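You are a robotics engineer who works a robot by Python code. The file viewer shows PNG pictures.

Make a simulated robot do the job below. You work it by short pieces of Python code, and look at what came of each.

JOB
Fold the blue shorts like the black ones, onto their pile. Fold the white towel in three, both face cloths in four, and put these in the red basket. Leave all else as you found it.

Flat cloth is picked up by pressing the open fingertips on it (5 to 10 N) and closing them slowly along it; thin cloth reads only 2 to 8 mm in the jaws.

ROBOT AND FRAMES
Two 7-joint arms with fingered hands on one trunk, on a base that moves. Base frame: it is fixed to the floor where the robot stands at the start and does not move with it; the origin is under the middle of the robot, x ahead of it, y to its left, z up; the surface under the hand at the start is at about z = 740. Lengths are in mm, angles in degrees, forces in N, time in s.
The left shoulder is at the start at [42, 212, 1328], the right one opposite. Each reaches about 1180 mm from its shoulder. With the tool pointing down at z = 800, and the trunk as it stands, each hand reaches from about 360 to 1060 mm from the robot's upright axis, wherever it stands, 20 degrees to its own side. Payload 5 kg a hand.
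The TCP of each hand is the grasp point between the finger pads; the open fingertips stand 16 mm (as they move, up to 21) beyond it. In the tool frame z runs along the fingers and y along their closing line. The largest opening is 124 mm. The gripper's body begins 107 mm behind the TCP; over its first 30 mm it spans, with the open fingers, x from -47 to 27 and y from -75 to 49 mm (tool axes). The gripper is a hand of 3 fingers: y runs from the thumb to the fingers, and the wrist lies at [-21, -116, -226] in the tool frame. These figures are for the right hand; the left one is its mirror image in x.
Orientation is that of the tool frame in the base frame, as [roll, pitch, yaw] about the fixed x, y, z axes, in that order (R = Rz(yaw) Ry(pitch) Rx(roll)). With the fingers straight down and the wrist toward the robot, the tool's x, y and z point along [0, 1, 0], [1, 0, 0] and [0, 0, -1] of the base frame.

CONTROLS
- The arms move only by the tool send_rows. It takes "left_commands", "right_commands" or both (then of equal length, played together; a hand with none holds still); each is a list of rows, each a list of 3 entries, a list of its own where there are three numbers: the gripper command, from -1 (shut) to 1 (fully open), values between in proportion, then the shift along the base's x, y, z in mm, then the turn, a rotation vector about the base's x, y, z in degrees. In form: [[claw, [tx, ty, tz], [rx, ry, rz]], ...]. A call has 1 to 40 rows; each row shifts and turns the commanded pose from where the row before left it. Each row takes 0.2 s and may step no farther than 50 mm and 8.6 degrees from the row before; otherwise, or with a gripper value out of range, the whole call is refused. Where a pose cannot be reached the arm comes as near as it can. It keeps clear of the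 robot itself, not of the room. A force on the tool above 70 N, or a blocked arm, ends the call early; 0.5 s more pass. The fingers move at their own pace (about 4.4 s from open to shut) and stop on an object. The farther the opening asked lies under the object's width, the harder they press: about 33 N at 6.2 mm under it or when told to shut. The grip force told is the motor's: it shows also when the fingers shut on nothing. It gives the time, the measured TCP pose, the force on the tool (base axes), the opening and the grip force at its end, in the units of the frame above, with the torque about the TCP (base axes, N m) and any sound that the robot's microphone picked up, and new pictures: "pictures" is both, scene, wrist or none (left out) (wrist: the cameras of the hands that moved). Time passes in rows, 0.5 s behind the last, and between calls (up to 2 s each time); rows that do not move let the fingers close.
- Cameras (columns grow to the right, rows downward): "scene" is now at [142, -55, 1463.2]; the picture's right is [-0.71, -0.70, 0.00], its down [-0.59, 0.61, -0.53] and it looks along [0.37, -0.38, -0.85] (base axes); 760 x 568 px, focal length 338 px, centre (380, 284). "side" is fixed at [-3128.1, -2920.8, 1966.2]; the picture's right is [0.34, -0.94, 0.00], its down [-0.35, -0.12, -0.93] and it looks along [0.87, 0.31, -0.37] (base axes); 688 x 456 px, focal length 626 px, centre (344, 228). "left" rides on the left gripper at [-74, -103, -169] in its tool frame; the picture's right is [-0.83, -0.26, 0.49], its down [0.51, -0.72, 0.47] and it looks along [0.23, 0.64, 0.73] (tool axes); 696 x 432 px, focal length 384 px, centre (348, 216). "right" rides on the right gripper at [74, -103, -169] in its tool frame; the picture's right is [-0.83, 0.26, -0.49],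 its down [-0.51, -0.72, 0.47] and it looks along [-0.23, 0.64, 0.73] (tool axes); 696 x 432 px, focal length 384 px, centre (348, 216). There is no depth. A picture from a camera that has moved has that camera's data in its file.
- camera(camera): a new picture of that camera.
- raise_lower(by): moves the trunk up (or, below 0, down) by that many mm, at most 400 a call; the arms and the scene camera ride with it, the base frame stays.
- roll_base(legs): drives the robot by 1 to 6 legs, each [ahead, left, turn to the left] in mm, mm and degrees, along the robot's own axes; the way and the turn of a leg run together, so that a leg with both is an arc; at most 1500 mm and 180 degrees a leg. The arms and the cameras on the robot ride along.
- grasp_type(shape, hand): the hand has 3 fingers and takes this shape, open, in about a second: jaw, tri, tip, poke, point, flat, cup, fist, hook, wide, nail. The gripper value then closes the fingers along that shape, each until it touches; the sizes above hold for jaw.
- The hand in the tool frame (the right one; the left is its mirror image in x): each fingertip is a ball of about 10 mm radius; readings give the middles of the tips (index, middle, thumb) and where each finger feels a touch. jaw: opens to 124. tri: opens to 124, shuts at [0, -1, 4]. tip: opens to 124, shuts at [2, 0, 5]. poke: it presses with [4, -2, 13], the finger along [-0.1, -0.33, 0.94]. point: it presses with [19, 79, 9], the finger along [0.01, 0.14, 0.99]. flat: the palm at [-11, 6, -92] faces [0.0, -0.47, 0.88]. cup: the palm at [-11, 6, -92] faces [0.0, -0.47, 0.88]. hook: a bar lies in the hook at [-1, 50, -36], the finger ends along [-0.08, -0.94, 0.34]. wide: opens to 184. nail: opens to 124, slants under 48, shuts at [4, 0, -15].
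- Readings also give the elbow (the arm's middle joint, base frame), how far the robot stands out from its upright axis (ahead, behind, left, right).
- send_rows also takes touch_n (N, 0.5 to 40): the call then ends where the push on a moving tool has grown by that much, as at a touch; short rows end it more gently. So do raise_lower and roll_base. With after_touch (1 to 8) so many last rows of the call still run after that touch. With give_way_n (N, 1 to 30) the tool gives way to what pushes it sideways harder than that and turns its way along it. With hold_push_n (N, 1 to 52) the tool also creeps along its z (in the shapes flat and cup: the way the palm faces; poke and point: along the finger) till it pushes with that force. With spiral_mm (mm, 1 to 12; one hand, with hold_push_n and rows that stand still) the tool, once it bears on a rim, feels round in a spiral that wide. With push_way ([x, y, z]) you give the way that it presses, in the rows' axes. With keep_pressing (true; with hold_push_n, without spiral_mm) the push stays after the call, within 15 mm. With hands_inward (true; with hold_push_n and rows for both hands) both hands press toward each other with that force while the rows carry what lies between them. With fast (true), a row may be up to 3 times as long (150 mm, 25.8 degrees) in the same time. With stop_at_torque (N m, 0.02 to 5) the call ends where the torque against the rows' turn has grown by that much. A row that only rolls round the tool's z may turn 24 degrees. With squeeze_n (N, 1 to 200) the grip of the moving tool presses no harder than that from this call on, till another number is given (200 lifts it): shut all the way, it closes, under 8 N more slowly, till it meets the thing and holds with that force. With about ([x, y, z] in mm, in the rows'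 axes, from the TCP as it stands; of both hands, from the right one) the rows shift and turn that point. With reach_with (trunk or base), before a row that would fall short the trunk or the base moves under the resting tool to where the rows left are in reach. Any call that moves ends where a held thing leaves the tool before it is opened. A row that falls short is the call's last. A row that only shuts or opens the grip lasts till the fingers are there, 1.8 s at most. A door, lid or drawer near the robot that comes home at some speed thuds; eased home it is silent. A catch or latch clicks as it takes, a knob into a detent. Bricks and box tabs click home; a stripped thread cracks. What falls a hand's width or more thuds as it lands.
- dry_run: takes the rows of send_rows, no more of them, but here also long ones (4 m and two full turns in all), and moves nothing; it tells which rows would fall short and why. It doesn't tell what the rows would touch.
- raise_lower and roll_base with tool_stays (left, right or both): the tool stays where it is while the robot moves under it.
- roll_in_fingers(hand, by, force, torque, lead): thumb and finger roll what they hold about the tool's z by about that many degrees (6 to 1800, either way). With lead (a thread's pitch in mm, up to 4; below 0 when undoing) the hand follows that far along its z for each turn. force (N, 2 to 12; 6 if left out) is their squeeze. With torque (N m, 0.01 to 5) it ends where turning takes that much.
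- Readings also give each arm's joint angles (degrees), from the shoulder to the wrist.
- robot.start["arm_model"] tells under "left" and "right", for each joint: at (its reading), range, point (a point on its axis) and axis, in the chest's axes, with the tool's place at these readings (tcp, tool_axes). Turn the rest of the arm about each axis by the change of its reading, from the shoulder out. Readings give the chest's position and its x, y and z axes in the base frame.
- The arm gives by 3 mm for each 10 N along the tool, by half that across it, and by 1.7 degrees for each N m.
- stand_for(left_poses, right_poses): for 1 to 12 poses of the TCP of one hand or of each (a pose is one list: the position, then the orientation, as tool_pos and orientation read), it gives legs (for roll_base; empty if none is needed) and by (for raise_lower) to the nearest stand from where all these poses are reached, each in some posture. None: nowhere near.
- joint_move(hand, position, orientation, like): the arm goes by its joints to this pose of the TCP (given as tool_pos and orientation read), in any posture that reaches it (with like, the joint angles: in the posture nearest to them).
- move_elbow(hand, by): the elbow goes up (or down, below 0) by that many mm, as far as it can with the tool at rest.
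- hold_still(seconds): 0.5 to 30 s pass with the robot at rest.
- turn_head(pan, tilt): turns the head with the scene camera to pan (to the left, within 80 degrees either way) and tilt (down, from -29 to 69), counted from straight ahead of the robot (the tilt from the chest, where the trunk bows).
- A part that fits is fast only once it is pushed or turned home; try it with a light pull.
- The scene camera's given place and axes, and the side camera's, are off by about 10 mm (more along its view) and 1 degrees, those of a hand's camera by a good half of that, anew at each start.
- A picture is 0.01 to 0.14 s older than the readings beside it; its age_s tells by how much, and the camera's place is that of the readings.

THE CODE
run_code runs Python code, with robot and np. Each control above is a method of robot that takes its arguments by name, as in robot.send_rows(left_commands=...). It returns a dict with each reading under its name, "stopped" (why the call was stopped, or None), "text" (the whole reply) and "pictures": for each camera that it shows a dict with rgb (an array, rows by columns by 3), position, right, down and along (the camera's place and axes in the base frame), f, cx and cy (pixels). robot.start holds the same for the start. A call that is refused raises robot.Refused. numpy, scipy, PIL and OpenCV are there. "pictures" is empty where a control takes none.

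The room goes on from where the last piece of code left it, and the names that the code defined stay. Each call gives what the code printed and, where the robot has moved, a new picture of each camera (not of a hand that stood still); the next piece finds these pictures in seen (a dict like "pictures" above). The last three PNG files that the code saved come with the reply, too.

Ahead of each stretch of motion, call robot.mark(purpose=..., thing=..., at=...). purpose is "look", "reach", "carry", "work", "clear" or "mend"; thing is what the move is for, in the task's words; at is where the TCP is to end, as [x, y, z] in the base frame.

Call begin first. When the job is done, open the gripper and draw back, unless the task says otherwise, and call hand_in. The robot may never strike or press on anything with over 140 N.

Request:
begin()

```text
The code runs in /workdir/runs/start0.
time_s: 0.0
left_tool_pos: [654.2, -38.9, 876.1]
left_orientation: [-179.7, 0.1, 90.2]
left_force: [0.0, 0.0, 0.0]
left_moment: [0.0, 0.0, 0.0]
left_finger_gap: 123.6
left_grasp_force: 0.1
left_shape: jaw
left_fingertips: [[-8.8, 70.7, 3.9], [15.4, 71.5, 5.2], [-0.3, -71.8, 1.8]]
left_joint angles: [46.5, 14.5, -45.6, 109.2, 4.4, -93.6, 47.6]
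left_elbow: [291.9, 306.9, 929.1]
right_tool_pos: [544.5, -625.7, 880.5]
right_orientation: [-179.9, -0.6, 89.8]
right_force: [0.0, 0.0, 0.0]
right_moment: [0.0, 0.0, 0.0]
right_finger_gap: 123.6
right_grasp_force: 0.0
right_shape: jaw
right_fingertips: [[9.6, 70.8, 4.2], [-15.9, 71.0, 4.4], [0.0, -71.9, 2.5]]
right_joint angles: [-6.2, 106.0, -20.6, 103.9, 53.4, -9.7, 52.6]
right_elbow: [121.0, -675.0, 1424.0]
trunk travel left (down, up): [-513.0, 51.0]
robot x, y, heading: [-0.8, 3.9, 0.1]
stands out: [750.0, 260.0, 390.0, 790.0]
chest position: [23.6, -0.0, 1333.6]
chest axes: [[0.9537, 0.0, -0.3008], [0.0, 1.0, 0.0], [0.3008, 0.0, 0.9537]]
head pan, tilt: [-45.6, 57.9]
at 0 s; pictures: scene, right, left, side
```

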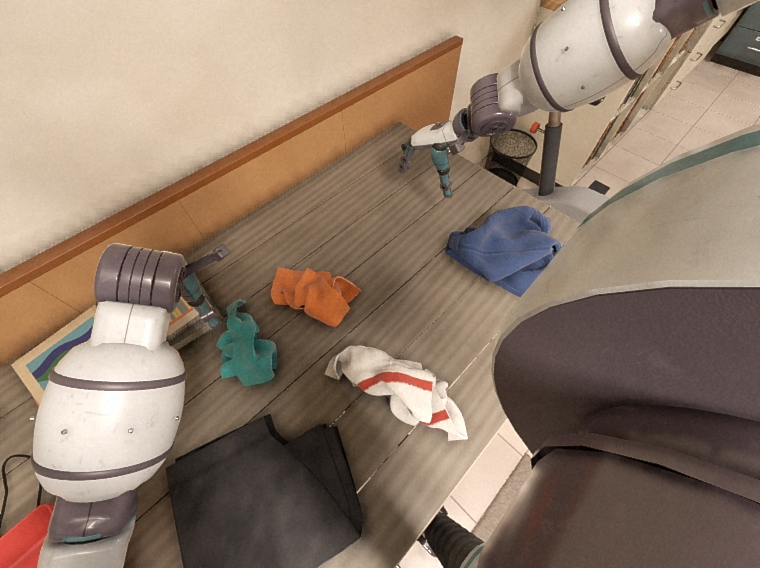

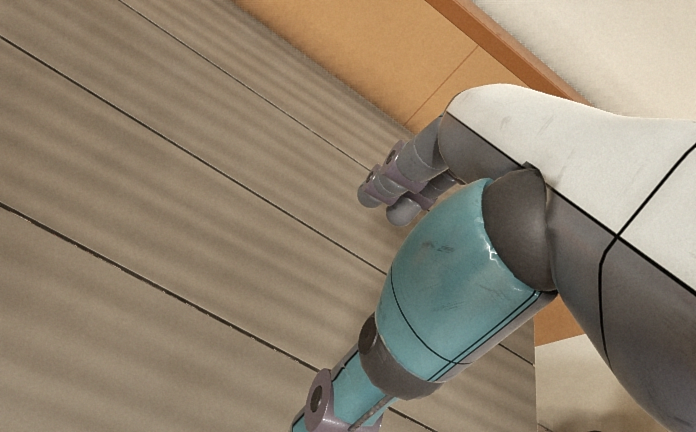

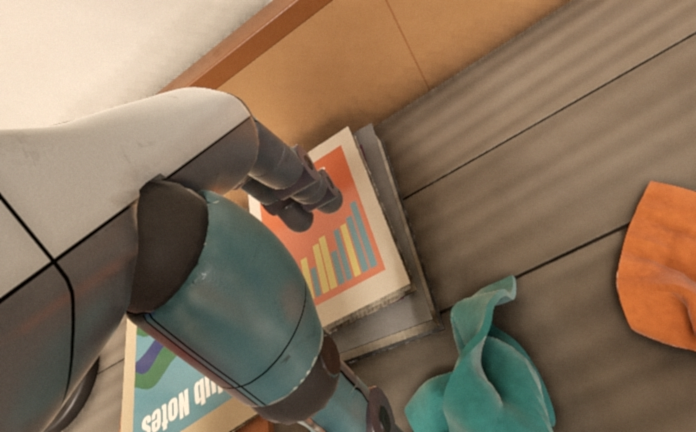

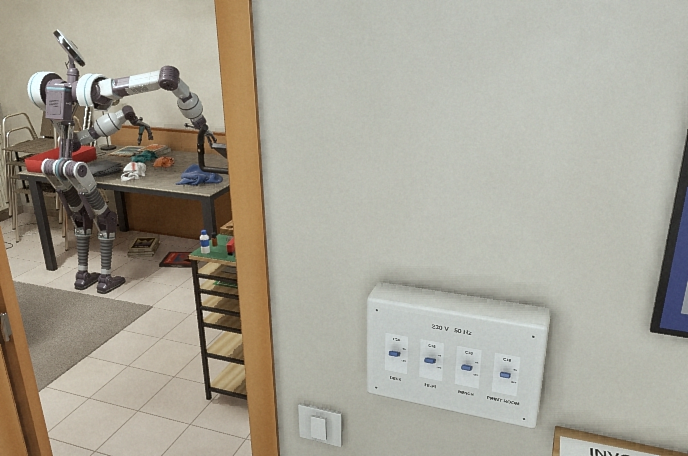

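```python
import numpy as np, cv2, pickle
from PIL import Image
print(robot.start.keys())
print(robot.start['text'])
for k,p in robot.start['pictures'].items():
    print(k,{a:(b if a!='rgb' else b.shape) for a,b in p.items()})
print(robot.start['arm_model'])
import inspect
print([m for m in dir(robot) if not m.startswith('_')])
p=robot.start['pictures']['scene']
Image.fromarray(p['rgb']).resize((1520,1136),Image.LANCZOS).save('s0.png')
p=robot.start['pictures']['side']
Image.fromarray(p['rgb'][20:320,0:280]).resize((1120,1200),Image.LANCZOS).save('s1.png')
```

```text
dict_keys(['stopped', 'text', 'time_s', 'left_tool_pos', 'left_orientation', 'left_force', 'left_moment', 'left_finger_gap', 'left_grasp_force', 'left_shape', 'left_fingertips', 'left_joint angles', 'left_elbow', 'right_tool_pos', 'right_orientation', 'right_force', 'right_moment', 'right_finger_gap', 'right_grasp_force', 'right_shape', 'right_fingertips', 'right_joint angles', 'right_elbow', 'trunk travel left (down, up)', 'robot x, y, heading', 'stands out', 'chest position', 'chest axes', 'head pan, tilt', 'pictures', 'arm_model'])
time_s: 0.0
left_tool_pos: [654.2, -38.9, 876.1]
left_orientation: [-179.7, 0.1, 90.2]
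left_force: [0.0, 0.0, 0.0]
left_moment: [0.0, 0.0, 0.0]
left_finger_gap: 123.6
left_grasp_force: 0.1
left_shape: jaw
left_fingertips: [[-8.8, 70.7, 3.9], [15.4, 71.5, 5.2], [-0.3, -71.8, 1.8]]
left_joint angles: [46.5, 14.5, -45.6, 109.2, 4.4, -93.6, 47.6]
left_elbow: [291.9, 306.9, 929.1]
right_tool_pos: [544.5, -625.7, 880.5]
right_orientation: [-179.9, -0.6, 89.8]
right_force: [0.0, 0.0, 0.0]
right_moment: [0.0, 0.0, 0.0]
right_finger_gap: 123.6
right_grasp_force: 0.0
right_shape: jaw
right_fingertips: [[9.6, 70.8, 4.2], [-15.9, 71.0, 4.4], [0.0, -71.9, 2.5]]
right_joint angles: [-6.2, 106.0, -20.6, 103.9, 53.4, -9.7, 52.6]
right_elbow: [121.0, -675.0, 1424.0]
trunk travel left (down, up): [-513.0, 51.0]
robot x, y, heading: [-0.8, 3.9, 0.1]
stands out: [750.0, 260.0, 390.0, 790.0]
chest position: [23.6, -0.0, 1333.6]
chest axes: [[0.9537, 0.0, -0.3008], [0.0, 1.0, 0.0], [0.3008, 0.0, 0.9537]]
head pan, tilt: [-45.6, 57.9]
scene {'position': array([ 142. ,  -55. , 1463.2]), 'right': array([-0.7145, -0.6996,  0.    ]), 'down': array([-0.5927,  0.6053, -0.5313]), 'along': array([ 0.3717, -0.3796, -0.8472]), 'f': 337.6, 'cx': 380.0, 'cy': 284.0, 'age_s': 0.073, 'rgb': (568, 760, 3)}
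right {'position': array([ 441.4, -554.6, 1050.2]), 'right': array([ 0.2595, -0.836 ,  0.4835]), 'down': array([-0.7247, -0.4995, -0.4746]), 'along': array([ 0.6383, -0.2272, -0.7355]), 'f': 384.5, 'cx': 348.0, 'cy': 216.0, 'age_s': 0.102, 'rgb': (432, 696, 3)}
left {'position': array([ 551.6, -112.9, 1045.9]), 'right': array([-0.2613, -0.8316, -0.49  ]), 'down': array([-0.7261,  0.5039, -0.4679]), 'along': array([ 0.636 ,  0.2336, -0.7355]), 'f': 384.5, 'cx': 348.0, 'cy': 216.0, 'age_s': 0.079, 'rgb': (432, 696, 3)}
side {'position': array([-3128.1, -2920.8,  1966.2]), 'right': array([ 0.3373, -0.9414,  0.    ]), 'down': array([-0.3478, -0.1246, -0.9292]), 'along': array([ 0.8748,  0.3134, -0.3695]), 'f': 626.4, 'cx': 344.0, 'cy': 228.0, 'age_s': 0.075, 'rgb': (456, 688, 3)}
{'left': {'at': [46.53, 14.48, -45.56, 109.24, 4.44, -93.55, 47.63], 'range': [[-66.0, 170.0], [-23.0, 147.0], [-147.0, 147.0], [2.0, 144.0], [-164.0, 164.0], [-115.0, 115.0], [-172.0, 172.0]], 'point': [[20.0, 127.9, 0.0], [20.0, 211.7, 0.0], [120.8, 247.6, -95.6], [378.1, 306.5, -304.9], [458.0, 202.9, -240.5], [561.7, -17.8, -65.3], [606.3, -17.8, -97.5]], 'axis': [[0.0, -1.0, 0.0], [0.688, 0.0, 0.7257], [-0.7027, -0.25, 0.6661], [-0.3642, -0.6779, -0.6386], [-0.3455, 0.7351, -0.5833], [-0.4301, -0.6765, -0.5978], [-0.811, -0.0013, 0.585]], 'slides': [False, False, False, False, False, False, False], 'tcp': [739.1, -39.0, -246.5], 'tool_axes': [[-0.0031, 1.0, -0.002], [0.9553, 0.0035, 0.2957], [0.2957, -0.001, -0.9553]]}, 'right': {'at': [-6.2, 105.99, -20.56, 103.94, 53.41, -9.66, 52.64], 'range': [[-66.0, 170.0], [-23.0, 147.0], [-147.0, 147.0], [2.0, 144.0], [-164.0, 164.0], [-115.0, 115.0], [-172.0, 172.0]], 'point': [[20.0, -128.0, 0.0], [20.0, -211.7, 0.0], [24.3, -349.7, 39.3], [66.3, -675.1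, 115.4], [196.8, -690.0, 51.9], [455.3, -648.6, -95.2], [500.0, -648.3, -127.2]], 'axis': [[0.0, -1.0, 0.0], [-0.9942, 0.0, 0.1079], [0.0297, -0.9613, 0.2739], [0.4463, 0.258, 0.8569], [0.8609, 0.1377, -0.4898], [0.4622, -0.614, 0.6397], [0.813, 0.0054, -0.5823]], 'slides': [False, False, False, False, False, False, False], 'tcp': [633.2, -625.5, -275.5], 'tool_axes': [[0.001, 0.9999, 0.0106], [0.9543, -0.0041, 0.2988], [0.2989, 0.0098, -0.9542]]}}
['Refused', 'start']
at 0 s; pictures: s0.png, s1.png
```

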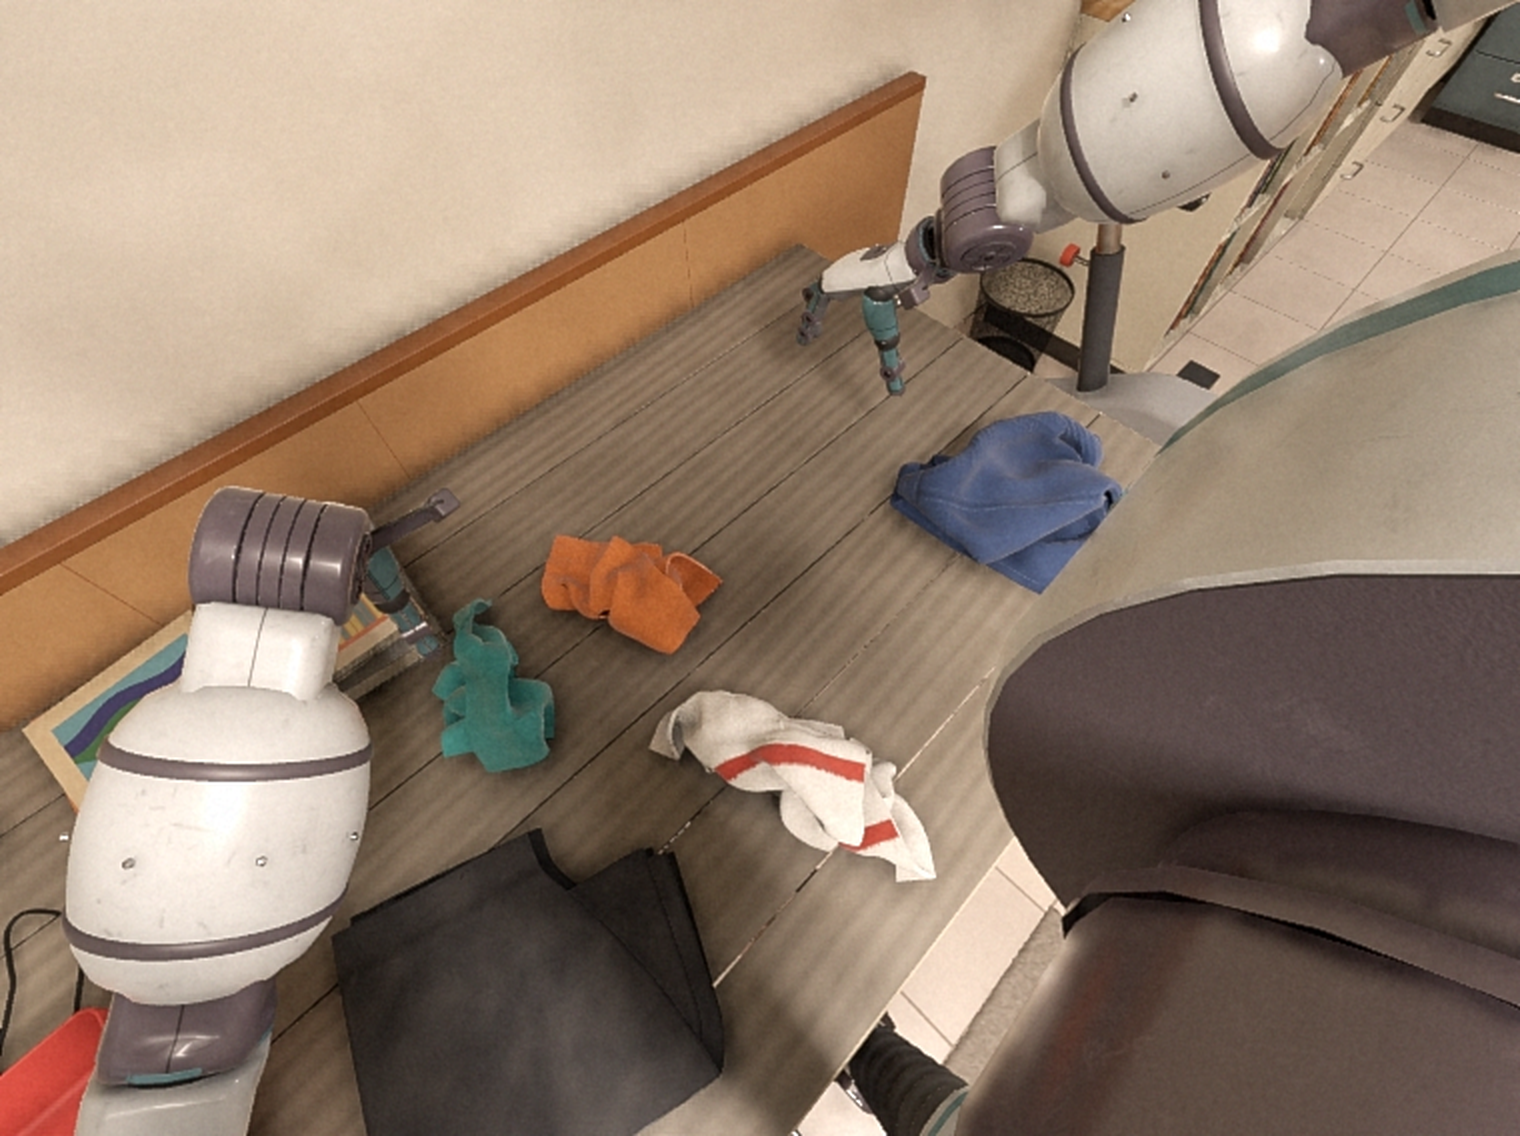

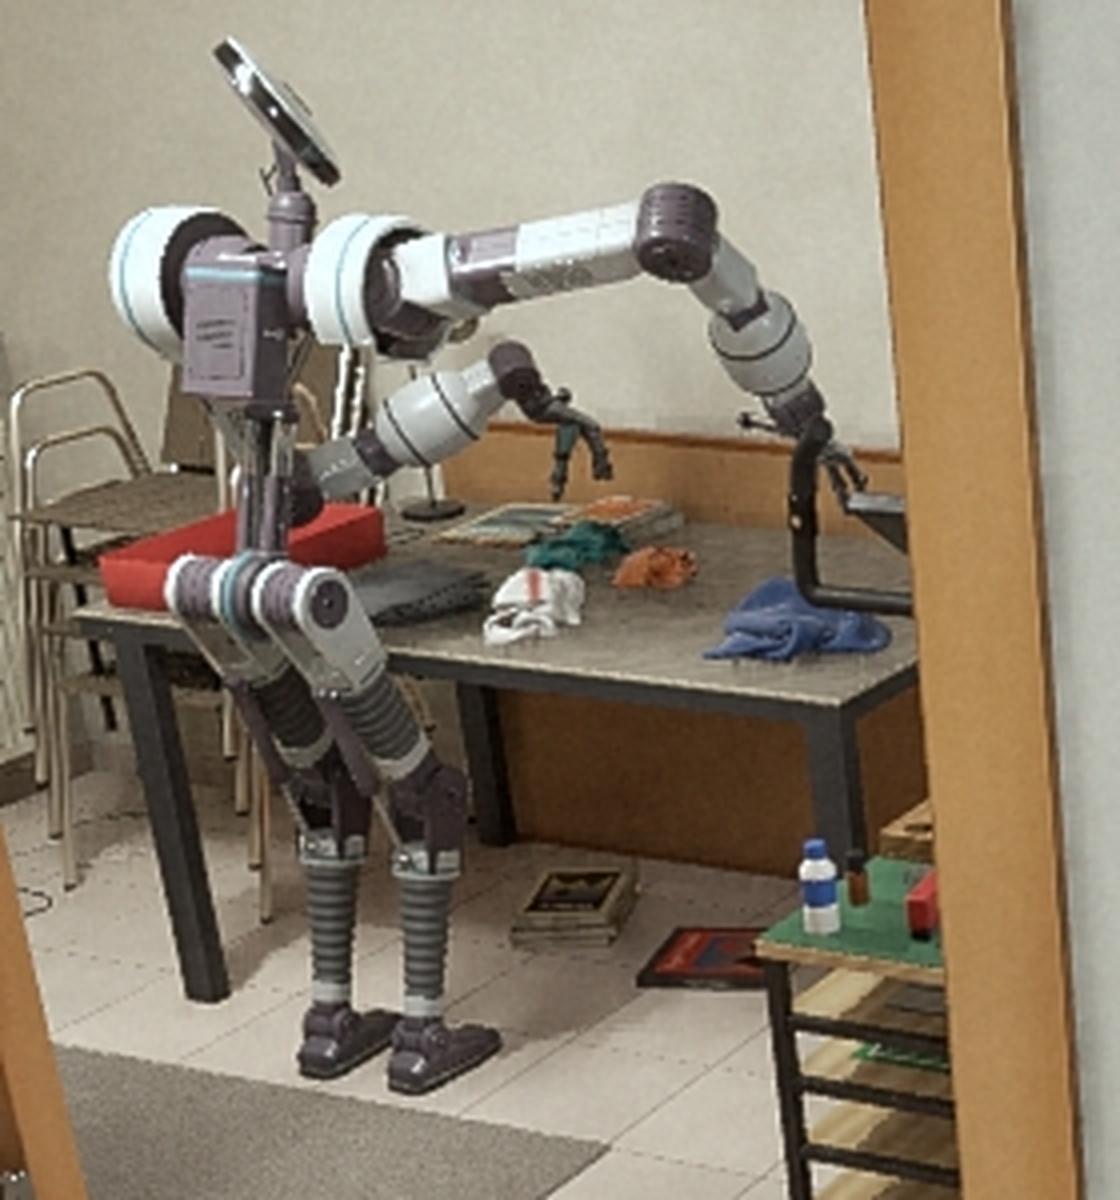

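```python
from PIL import ImageDraw
from scipy.spatial.transform import Rotation as Rot
ZT=740.
def proj(p,P):
    P=np.asarray(P,float); d=P-p['position']
    z=d@p['along']
    return np.stack([p['cx']+p['f']*(d@p['right'])/z, p['cy']+p['f']*(d@p['down'])/z],-1), z
def ray(p,u,v):
    r=p['along']+p['right']*(u-p['cx'])/p['f']+p['down']*(v-p['cy'])/p['f']
    return r/np.linalg.norm(r)
def unproj(p,u,v,z=None):
    z=ZT if z is None else z
    r=ray(p,u,v); t=(z-p['position'][2])/r[2]
    return p['position']+t*r
def ortho(p,x0,x1,y0,y1,s=1.0,z=None,name=None,grid=50,pts=None):
    # up = +x, left = +y
    z=ZT if z is None else z
    H=int((x1-x0)*s);W=int((y1-y0)*s)
    xs=x1-(np.arange(H)+.5)/s; ys=y1-(np.arange(W)+.5)/s
    X,Y=np.meshgrid(xs,ys,indexing='ij')
    uv,zz=proj(p,np.stack([X,Y,np.full_like(X,z)],-1))
    uv[zz<=1]=-100
    im=cv2.remap(np.ascontiguousarray(p['rgb']),(uv[...,0]-.5).astype('f4'),(uv[...,1]-.5).astype('f4'),cv2.INTER_CUBIC)
    I=Image.fromarray(im); d=ImageDraw.Draw(I,'RGBA')
    if grid:
        for x in range(int(np.ceil(x0/grid)*grid),int(x1)+1,grid):
            r=(x1-x)*s; d.line([(0,r),(W,r)],fill=(255,255,0,70 if x%100 else 120)); d.text((2,r-11),str(x),fill=(255,255,0,255))
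        for y in range(int(np.ceil(y0/grid)*grid),int(y1)+1,grid):
            c=(y1-y)*s; d.line([(c,0),(c,H)],fill=(255,255,0,70 if y%100 else 120)); d.text((c+2,2),str(y),fill=(255,255,0,255))
    if pts is not None:
        for q in pts:
            c=(y1-q[1])*s; r=(x1-q[0])*s
            d.ellipse([c-4,r-4,c+4,r+4],outline=(255,0,255,255),width=2)
    if name: I.save(name)
    return I
def crop(p,u0,v0,u1,v1,k=4,name='c.png',gamma=1.0,tick=20):
    a=p['rgb'][v0:v1,u0:u1].astype(float)/255
    a=(a**gamma*255).astype('u1')
    I=Image.fromarray(a).resize(((u1-u0)*k,(v1-v0)*k),Image.BICUBIC)
    d=ImageDraw.Draw(I,'RGBA')
    for u in range(int(np.ceil(u0/tick)*tick),u1,tick):
        d.line([((u-u0)*k,0),((u-u0)*k,8)],fill=(255,255,0,255)); d.text(((u-u0)*k+2,8),str(u),fill=(255,255,0,255))
    for v in range(int(np.ceil(v0/tick)*tick),v1,tick):
        d.line([(0,(v-v0)*k),(8,(v-v0)*k)],fill=(255,255,0,255)); d.text((10,(v-v0)*k-5),str(v),fill=(255,255,0,255))
    I.save(name); return I
S0=robot.start['pictures']
ortho(S0['scene'],0,1000,-1000,600,1.0,name='o.png')
crop(S0['scene'],420,180,600,320,6,'c1.png')
crop(S0['scene'],200,250,490,460,4,'c2.png')
```

```text
at 0 s; pictures: o.png, c1.png, c2.png
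```

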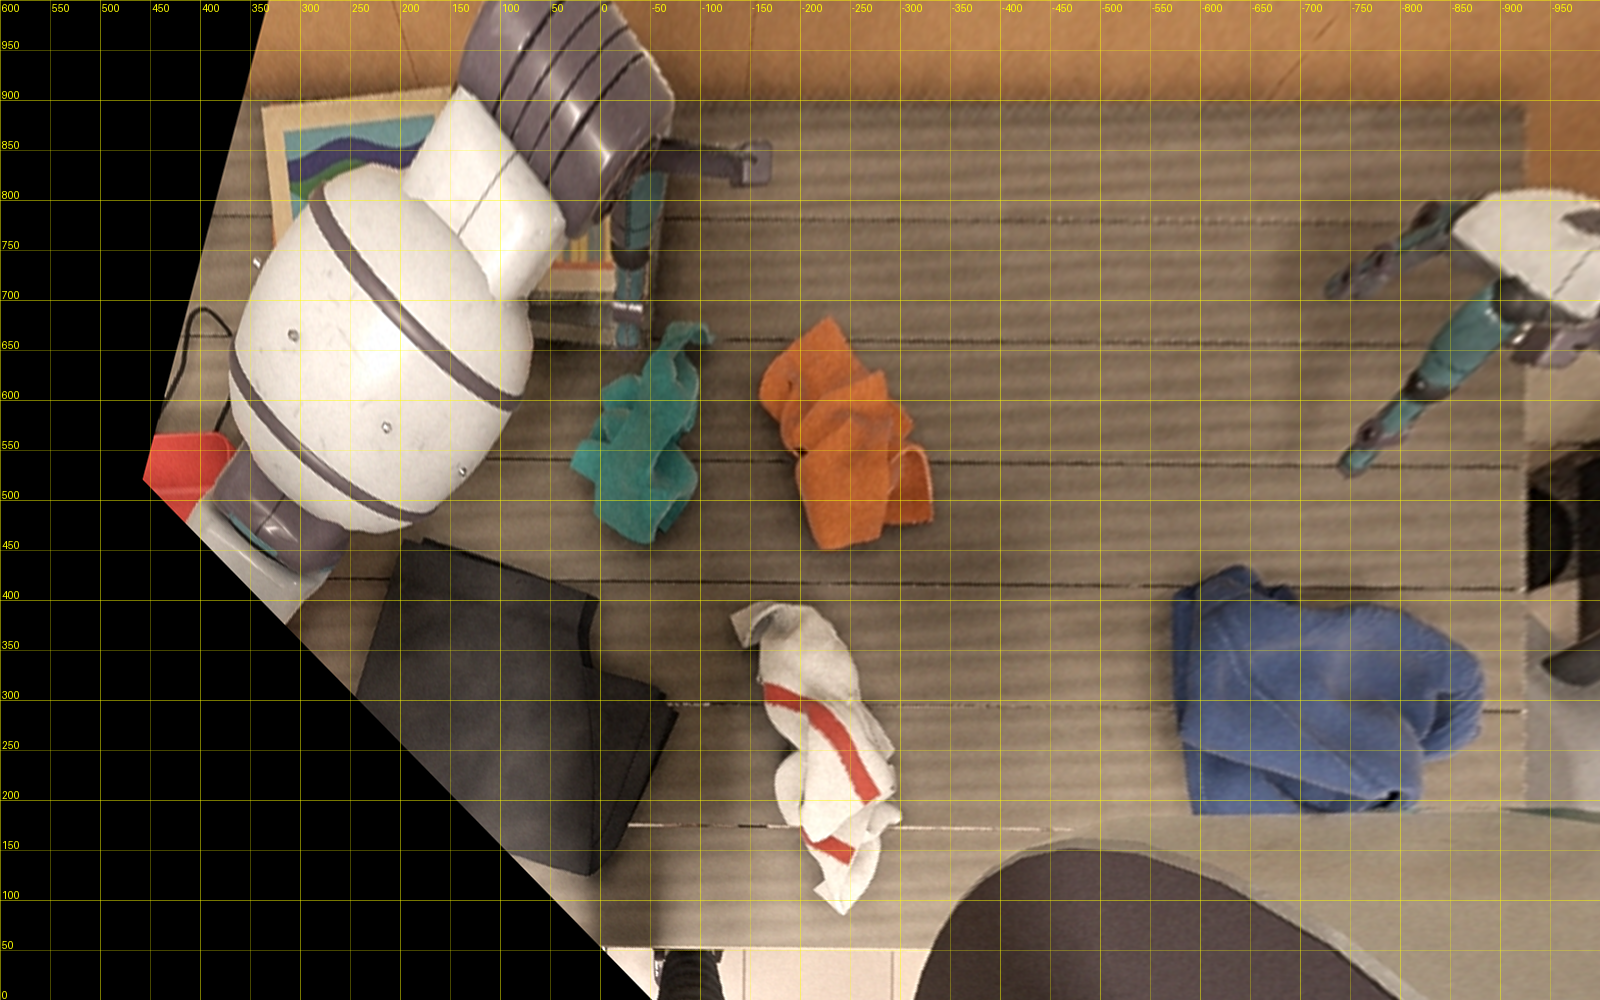

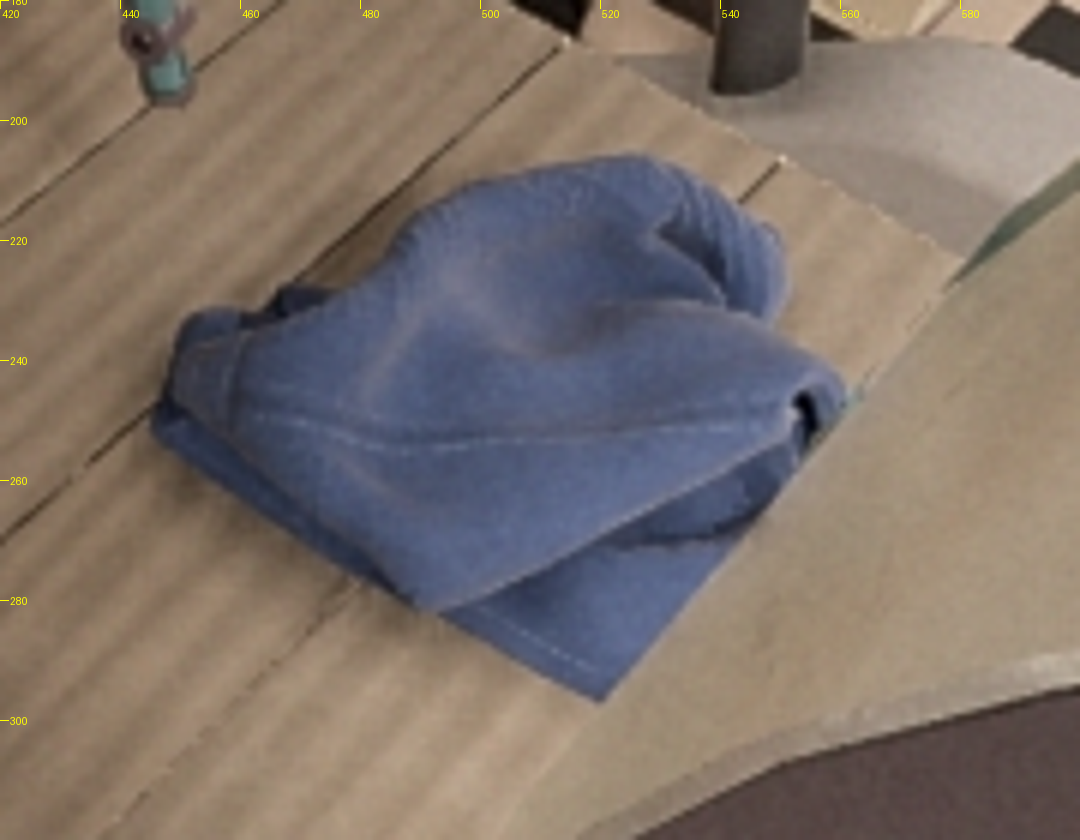

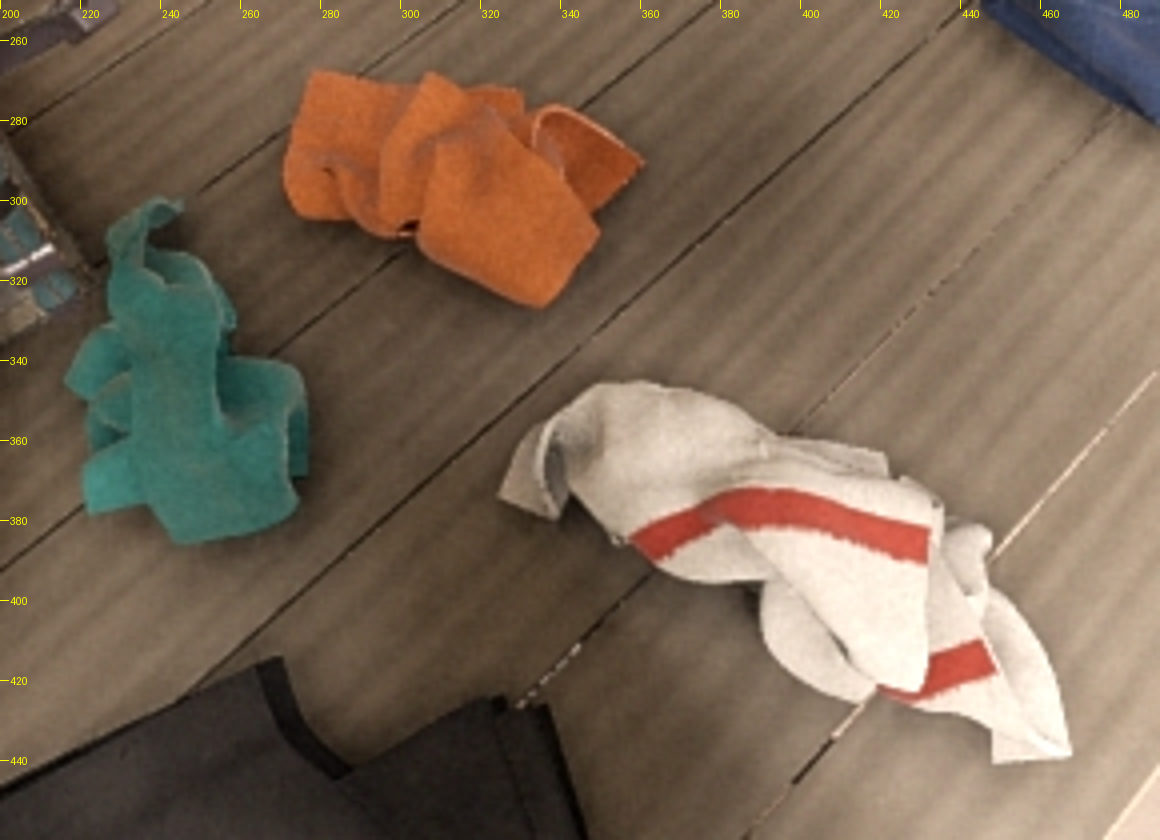

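```python
robot.mark(purpose='look',thing='black shorts and red basket',at=[654,-39,876])
r=robot.turn_head(pan=15,tilt=62)
print(r['text'])
p=r['pictures']['scene']; S1=p
Image.fromarray(p['rgb']).resize((1520,1136),Image.LANCZOS).save('s0.png')
ortho(p,0,1000,-500,1000,1.0,name='o.png')
```

```text
time_s: 1.7
left_tool_pos: [654.2, -38.9, 876.1]
left_orientation: [-179.7, 0.1, 90.2]
left_force: [0.0, 0.0, 0.0]
left_moment: [-0.01, 0.0, -0.01]
left_finger_gap: 123.6
left_grasp_force: 0.1
left_shape: jaw
left_fingertips: [[-8.8, 70.7, 3.9], [15.4, 71.5, 5.2], [-0.3, -71.8, 1.8]]
left_joint angles: [46.5, 14.5, -45.6, 109.2, 4.4, -93.6, 47.6]
left_elbow: [291.9, 306.9, 929.1]
right_tool_pos: [544.5, -625.7, 880.5]
right_orientation: [-179.9, -0.6, 89.8]
right_force: [-0.1, -0.1, 0.0]
right_moment: [0.01, -0.01, 0.0]
right_finger_gap: 123.6
right_grasp_force: 0.1
right_shape: jaw
right_fingertips: [[9.6, 70.8, 4.2], [-15.9, 71.0, 4.4], [0.0, -71.9, 2.5]]
right_joint angles: [-6.2, 106.0, -20.6, 103.9, 53.4, -9.7, 52.6]
right_elbow: [121.0, -675.0, 1424.0]
trunk travel left (down, up): [-513.0, 51.0]
robot x, y, heading: [-0.8, 3.9, 0.1]
stands out: [750.0, 260.0, 390.0, 790.0]
chest position: [23.6, -0.0, 1333.6]
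chest axes: [[0.9537, 0.0, -0.3008], [0.0, 1.0, 0.0], [0.3008, 0.0, 0.9537]]
head pan, tilt: [15.0, 62.0]
at 2 s; pictures: scene, side, s0.png, o.png
```

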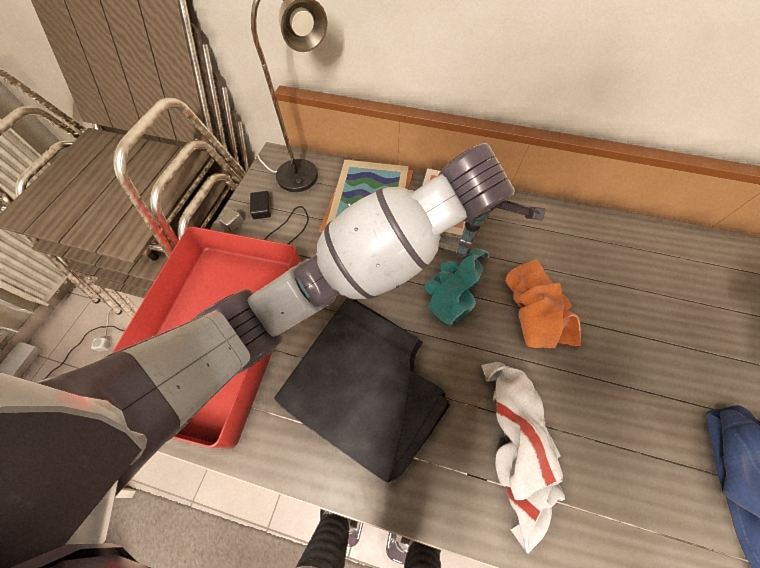

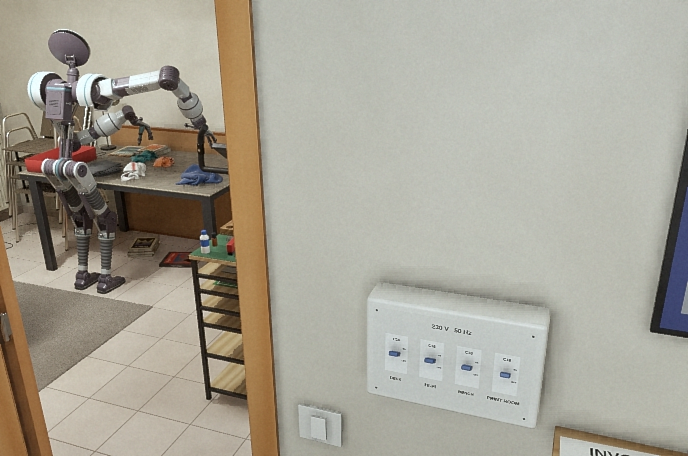

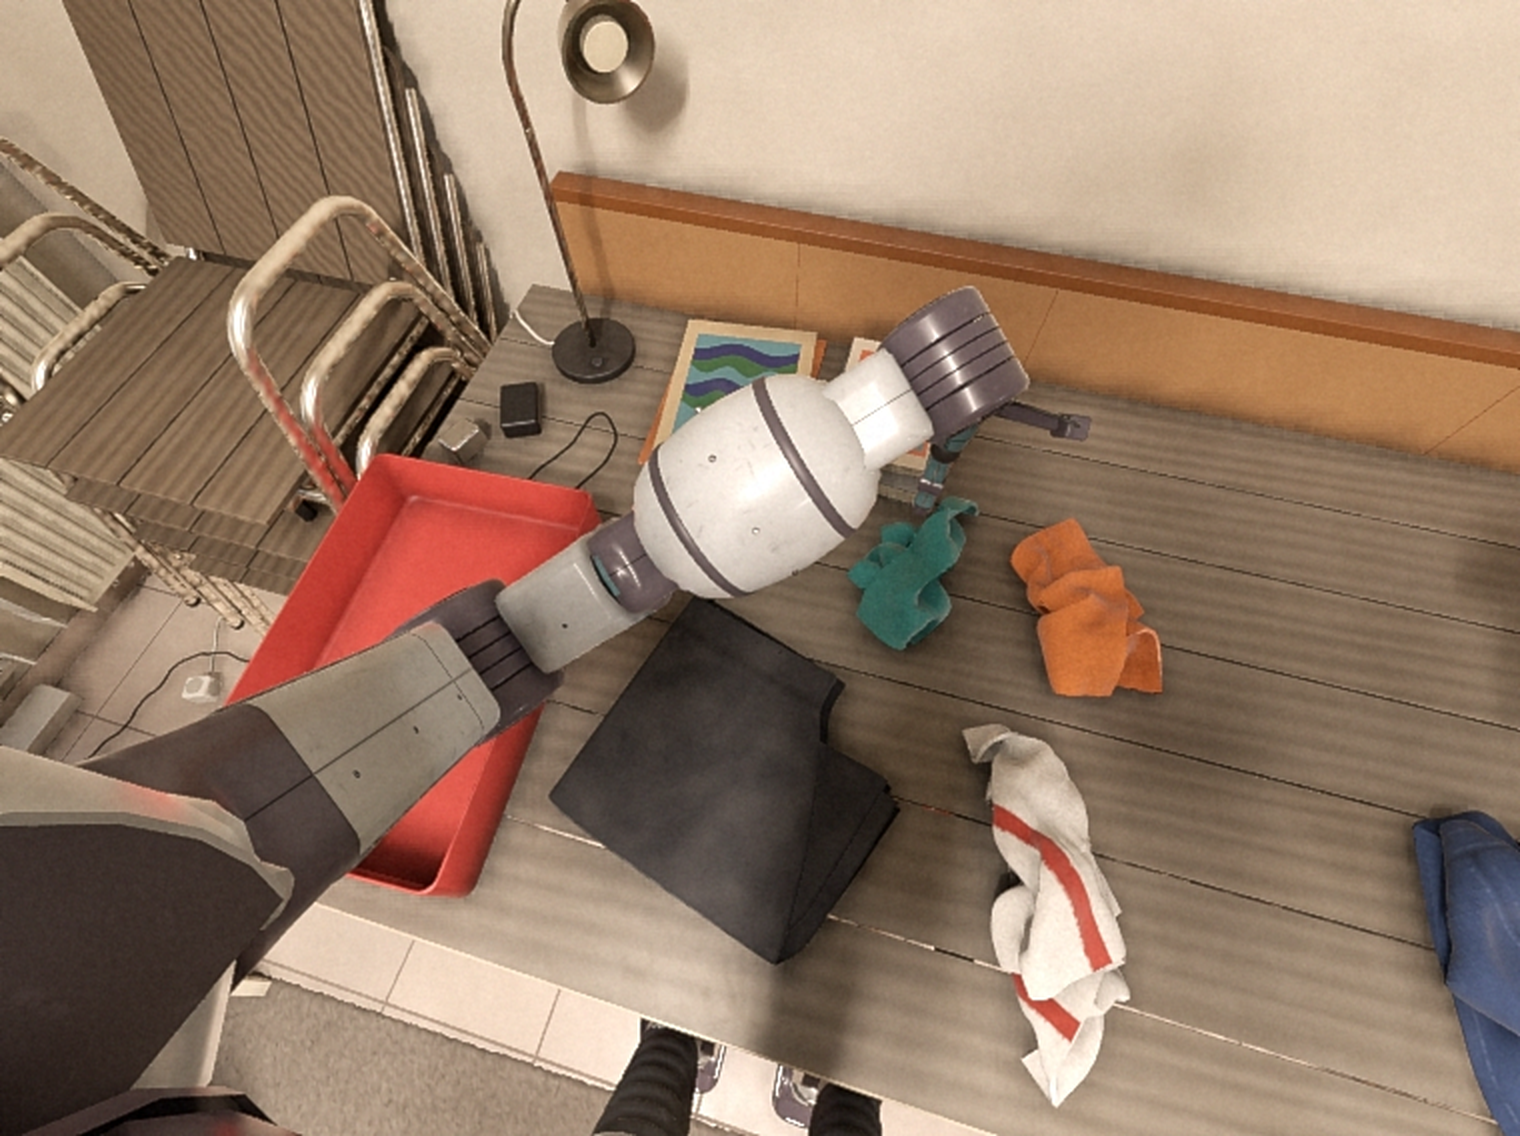

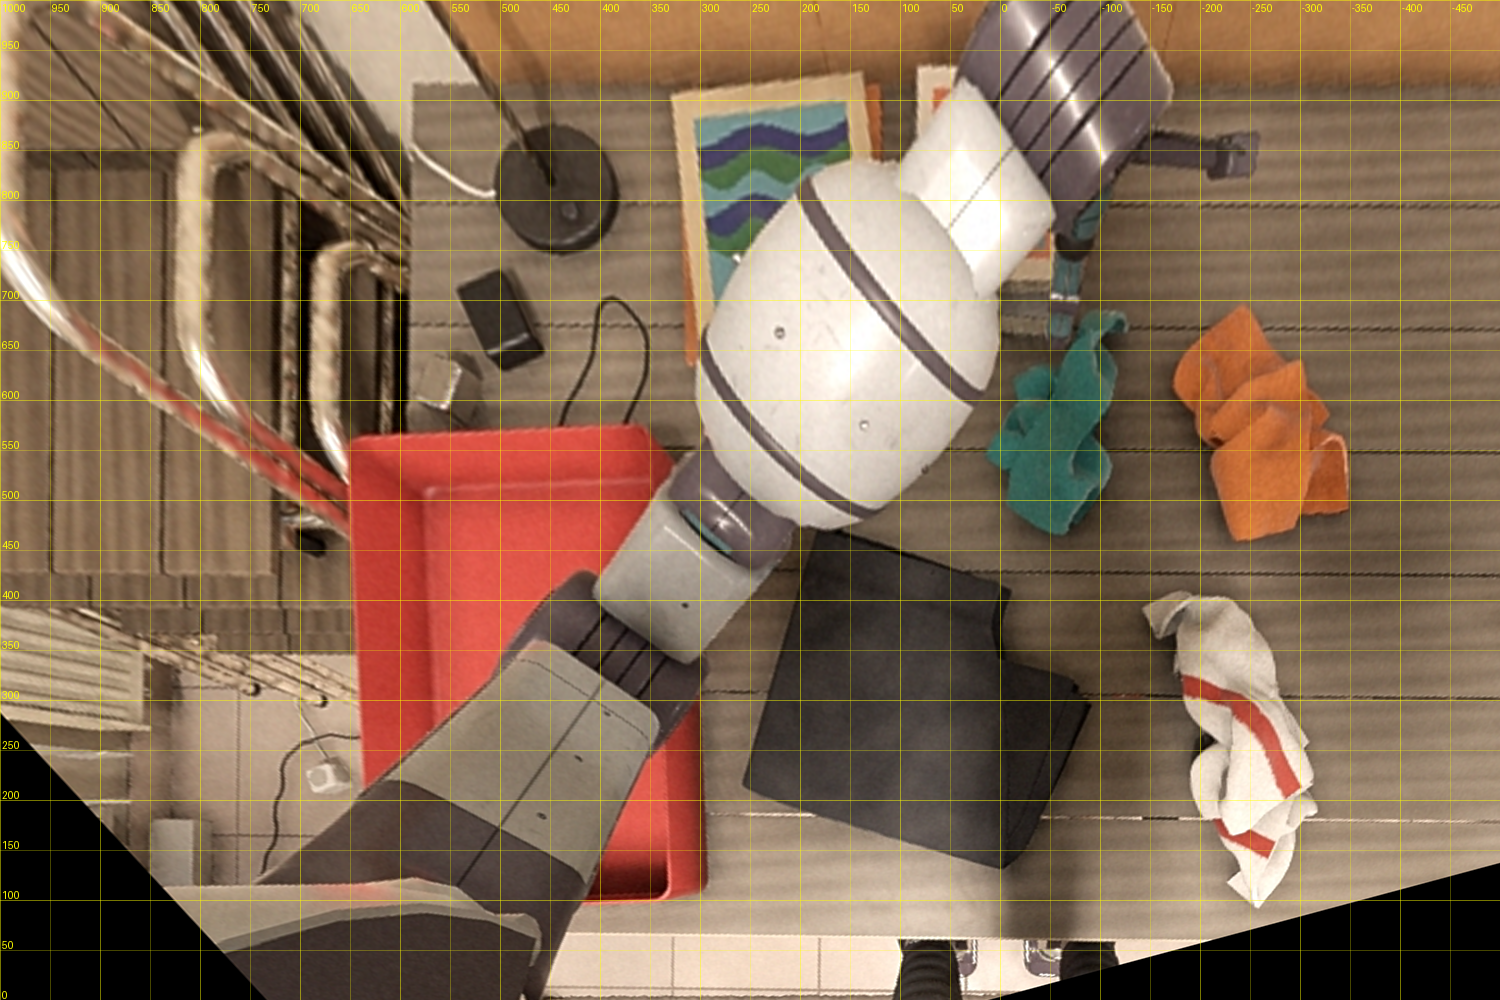

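```python
crop(S1,260,285,470,495,6,'c1.png',gamma=0.5)
crop(S0['scene'],150,400,380,568,6,'c2.png',gamma=0.5)
crop(seen['side'],20,140,140,200,10,'c3.png',gamma=0.6)
```

```text
at 2 s; pictures: c1.png, c2.png, c3.png
```

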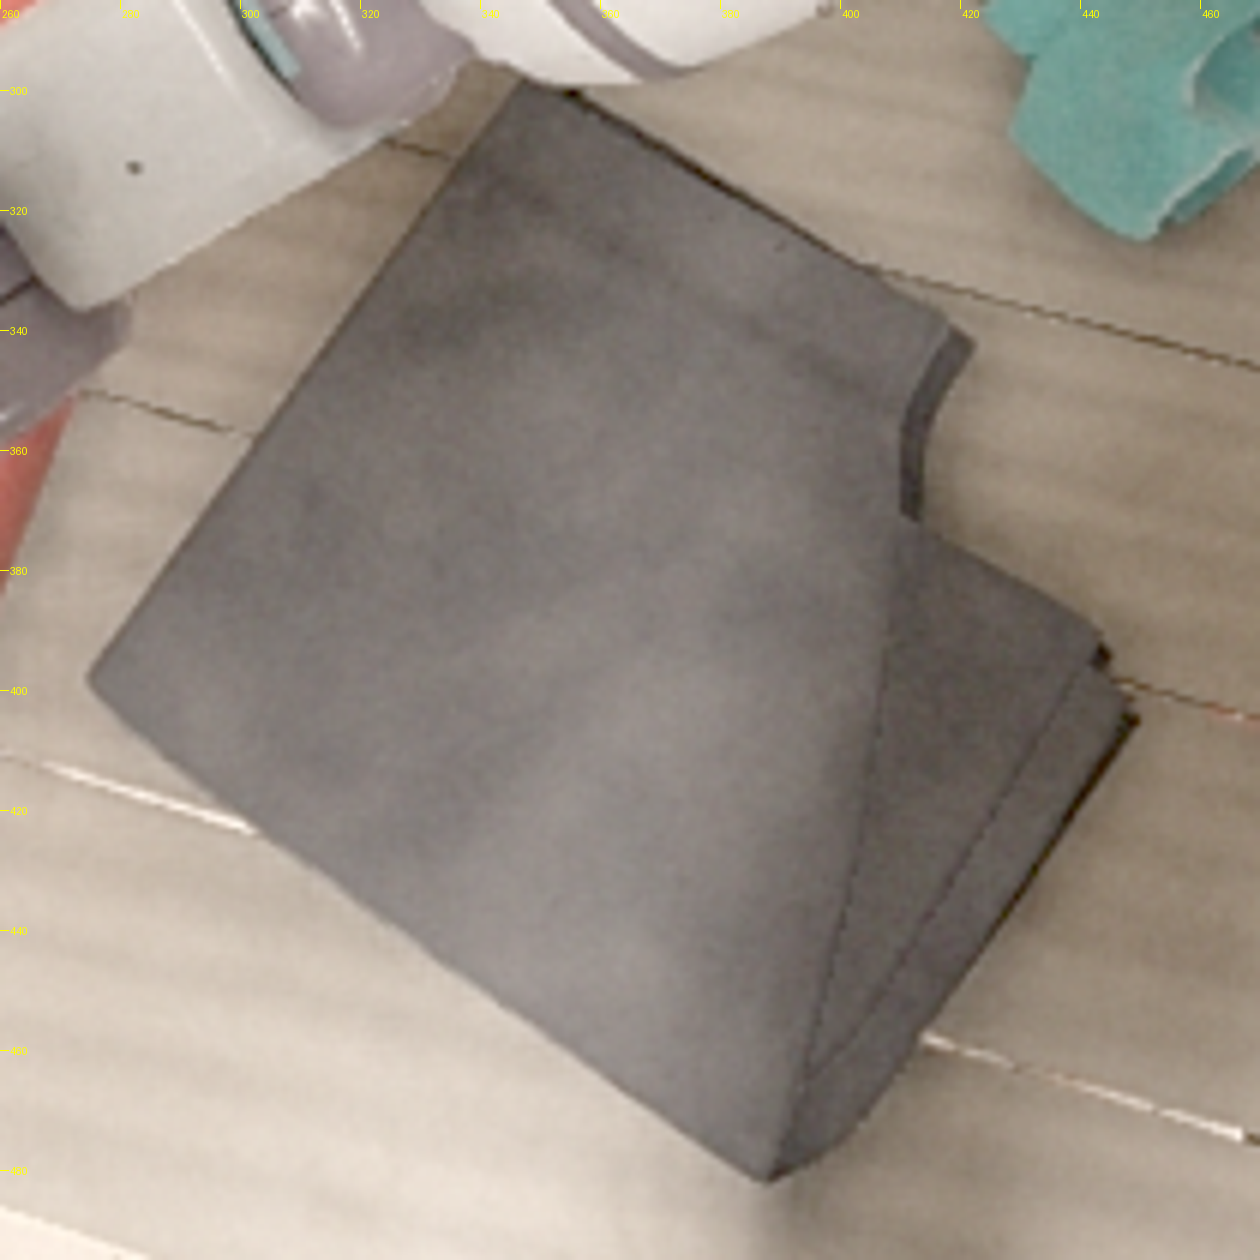

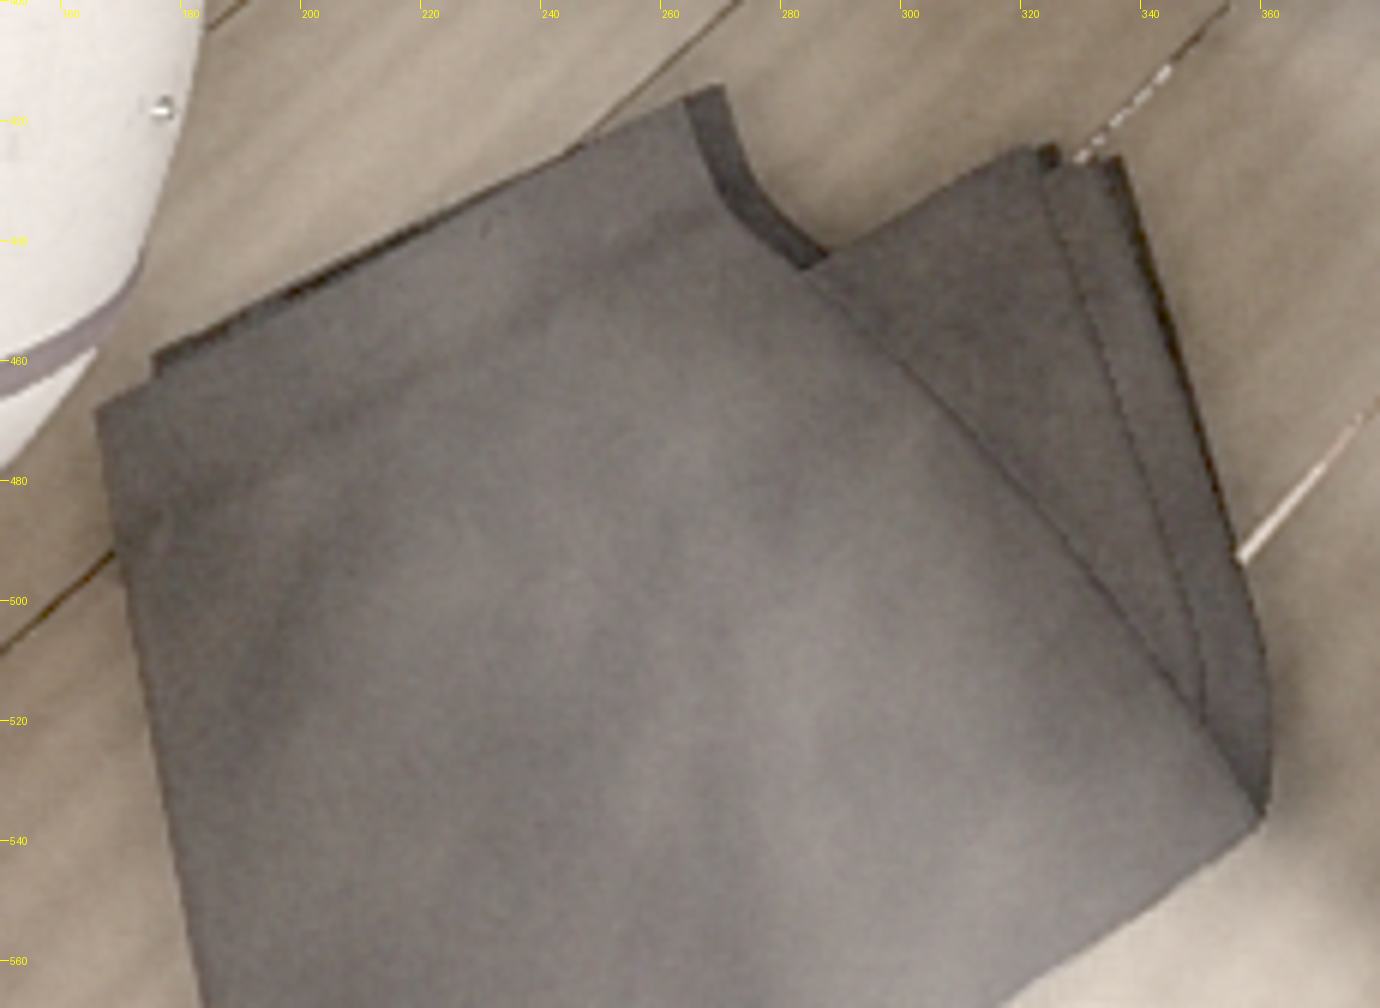

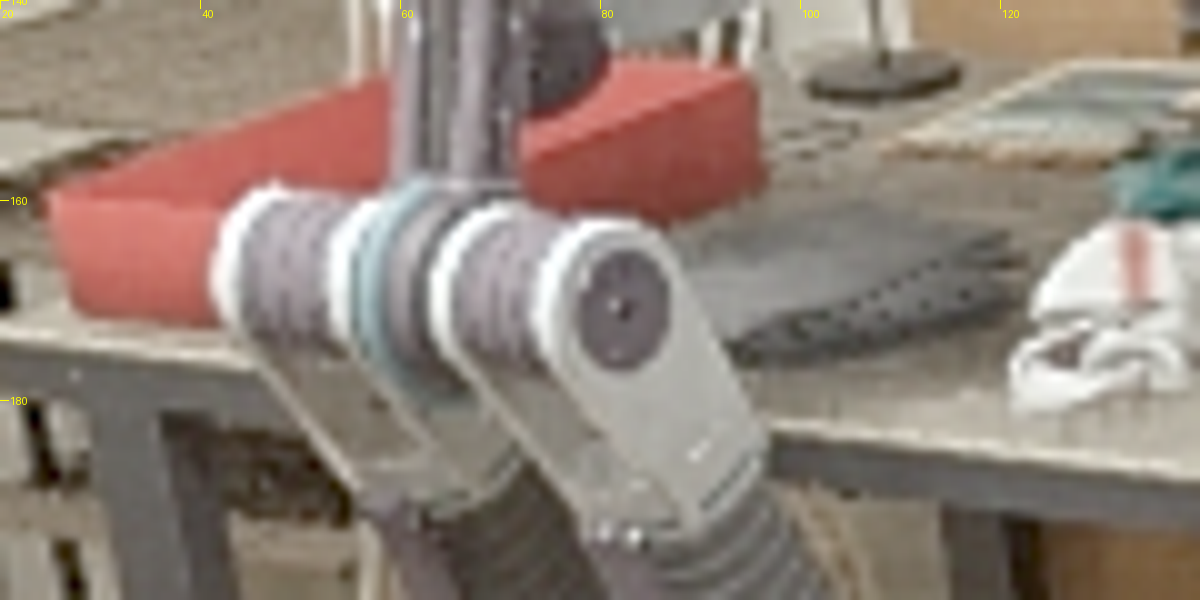

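```python
AM=robot.start['arm_model']
def fk(hand,q,st):
    m=AM[hand]; R=np.eye(3); t=np.zeros(3); pts=[]
    for i in range(7):
        p=np.array(m['point'][i]); a=np.array(m['axis'][i]); a/=np.linalg.norm(a)
        pts.append(R@p+t)
        Ri=Rot.from_rotvec(a*np.radians(q[i]-m['at'][i])).as_matrix()
        t=R@(p-Ri@p)+t; R=R@Ri
    C=np.array(st['chest axes']).T; c=np.array(st['chest position'])
    tcp=C@(R@np.array(m['tcp'])+t)+c
    Rt=C@R@np.array(m['tool_axes']).T
    return tcp,Rt,[C@p+c for p in pts]
ST=r
for h in ('left','right'):
    a,b,c=fk(h,ST[h+'_joint angles'],ST); print(a.round(1),Rot.from_matrix(b).as_euler('xyz',degrees=True).round(1),np.round(c))
def tri(p1,uv1,p2,uv2):
    d1=ray(p1,*uv1);d2=ray(p2,*uv2);o1=p1['position'];o2=p2['position']
    A=np.stack([d1,-d2],1);t=np.linalg.lstsq(A,o2-o1,rcond=None)[0]
    a=o1+t[0]*d1;b=o2+t[1]*d2
    return (a+b)/2,np.linalg.norm(a-b)
crop(S0['scene'],440,0,760,240,4,'c1.png')
crop(S0['side'],140,100,280,300,6,'c2.png')
for uv in [(201,135),(201,165),(225,170),(220,146)]:
    d=ray(S0['side'],*uv)
    print(uv,[ (S0['side']['position']+d*((y-S0['side']['position'][1])/d[1])).round() for y in (-950,-1100,-1250,-1400)])
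```

```text
[654.  -38.5 875.3] [-1.796e+02 -1.000e-01  9.020e+01] [[  43.  128. 1328.]
 [  43.  212. 1328.]
 [ 110.  248. 1206.]
 [ 292.  307.  929.]
 [ 388.  203.  966.]
 [ 540.  -18. 1102.]
 [ 572.  -18. 1057.]]
[ 544.3 -626.3  880.1] [-179.8   -0.5   89.7] [[  43. -128. 1328.]
 [  43. -212. 1328.]
 [  59. -350. 1364.]
 [ 122. -675. 1424.]
 [ 227. -690. 1324.]
 [ 429. -649. 1106.]
 [ 462. -649. 1062.]]
(201, 135) [array([ -67., -950., 1132.]), array([ -300., -1100.,  1195.]), array([ -533., -1250.,  1259.]), array([ -766., -1400.,  1322.])]
(201, 165) [array([ -94., -950.,  960.]), array([ -324., -1100.,  1037.]), array([ -555., -1250.,  1113.]), array([ -786., -1400.,  1190.])]
(225, 170) [array([ 169., -950.,  857.]), array([  -82., -1100.,   942.]), array([ -333., -1250.,  1026.]), array([ -583., -1400.,  1110.])]
(220, 146) [array([ 132., -950., 1020.]), array([ -117., -1100.,  1092.]), array([ -365., -1250.,  1164.]), array([ -613., -1400.,  1236.])]
at 2 s; pictures: c1.png, c2.png
```

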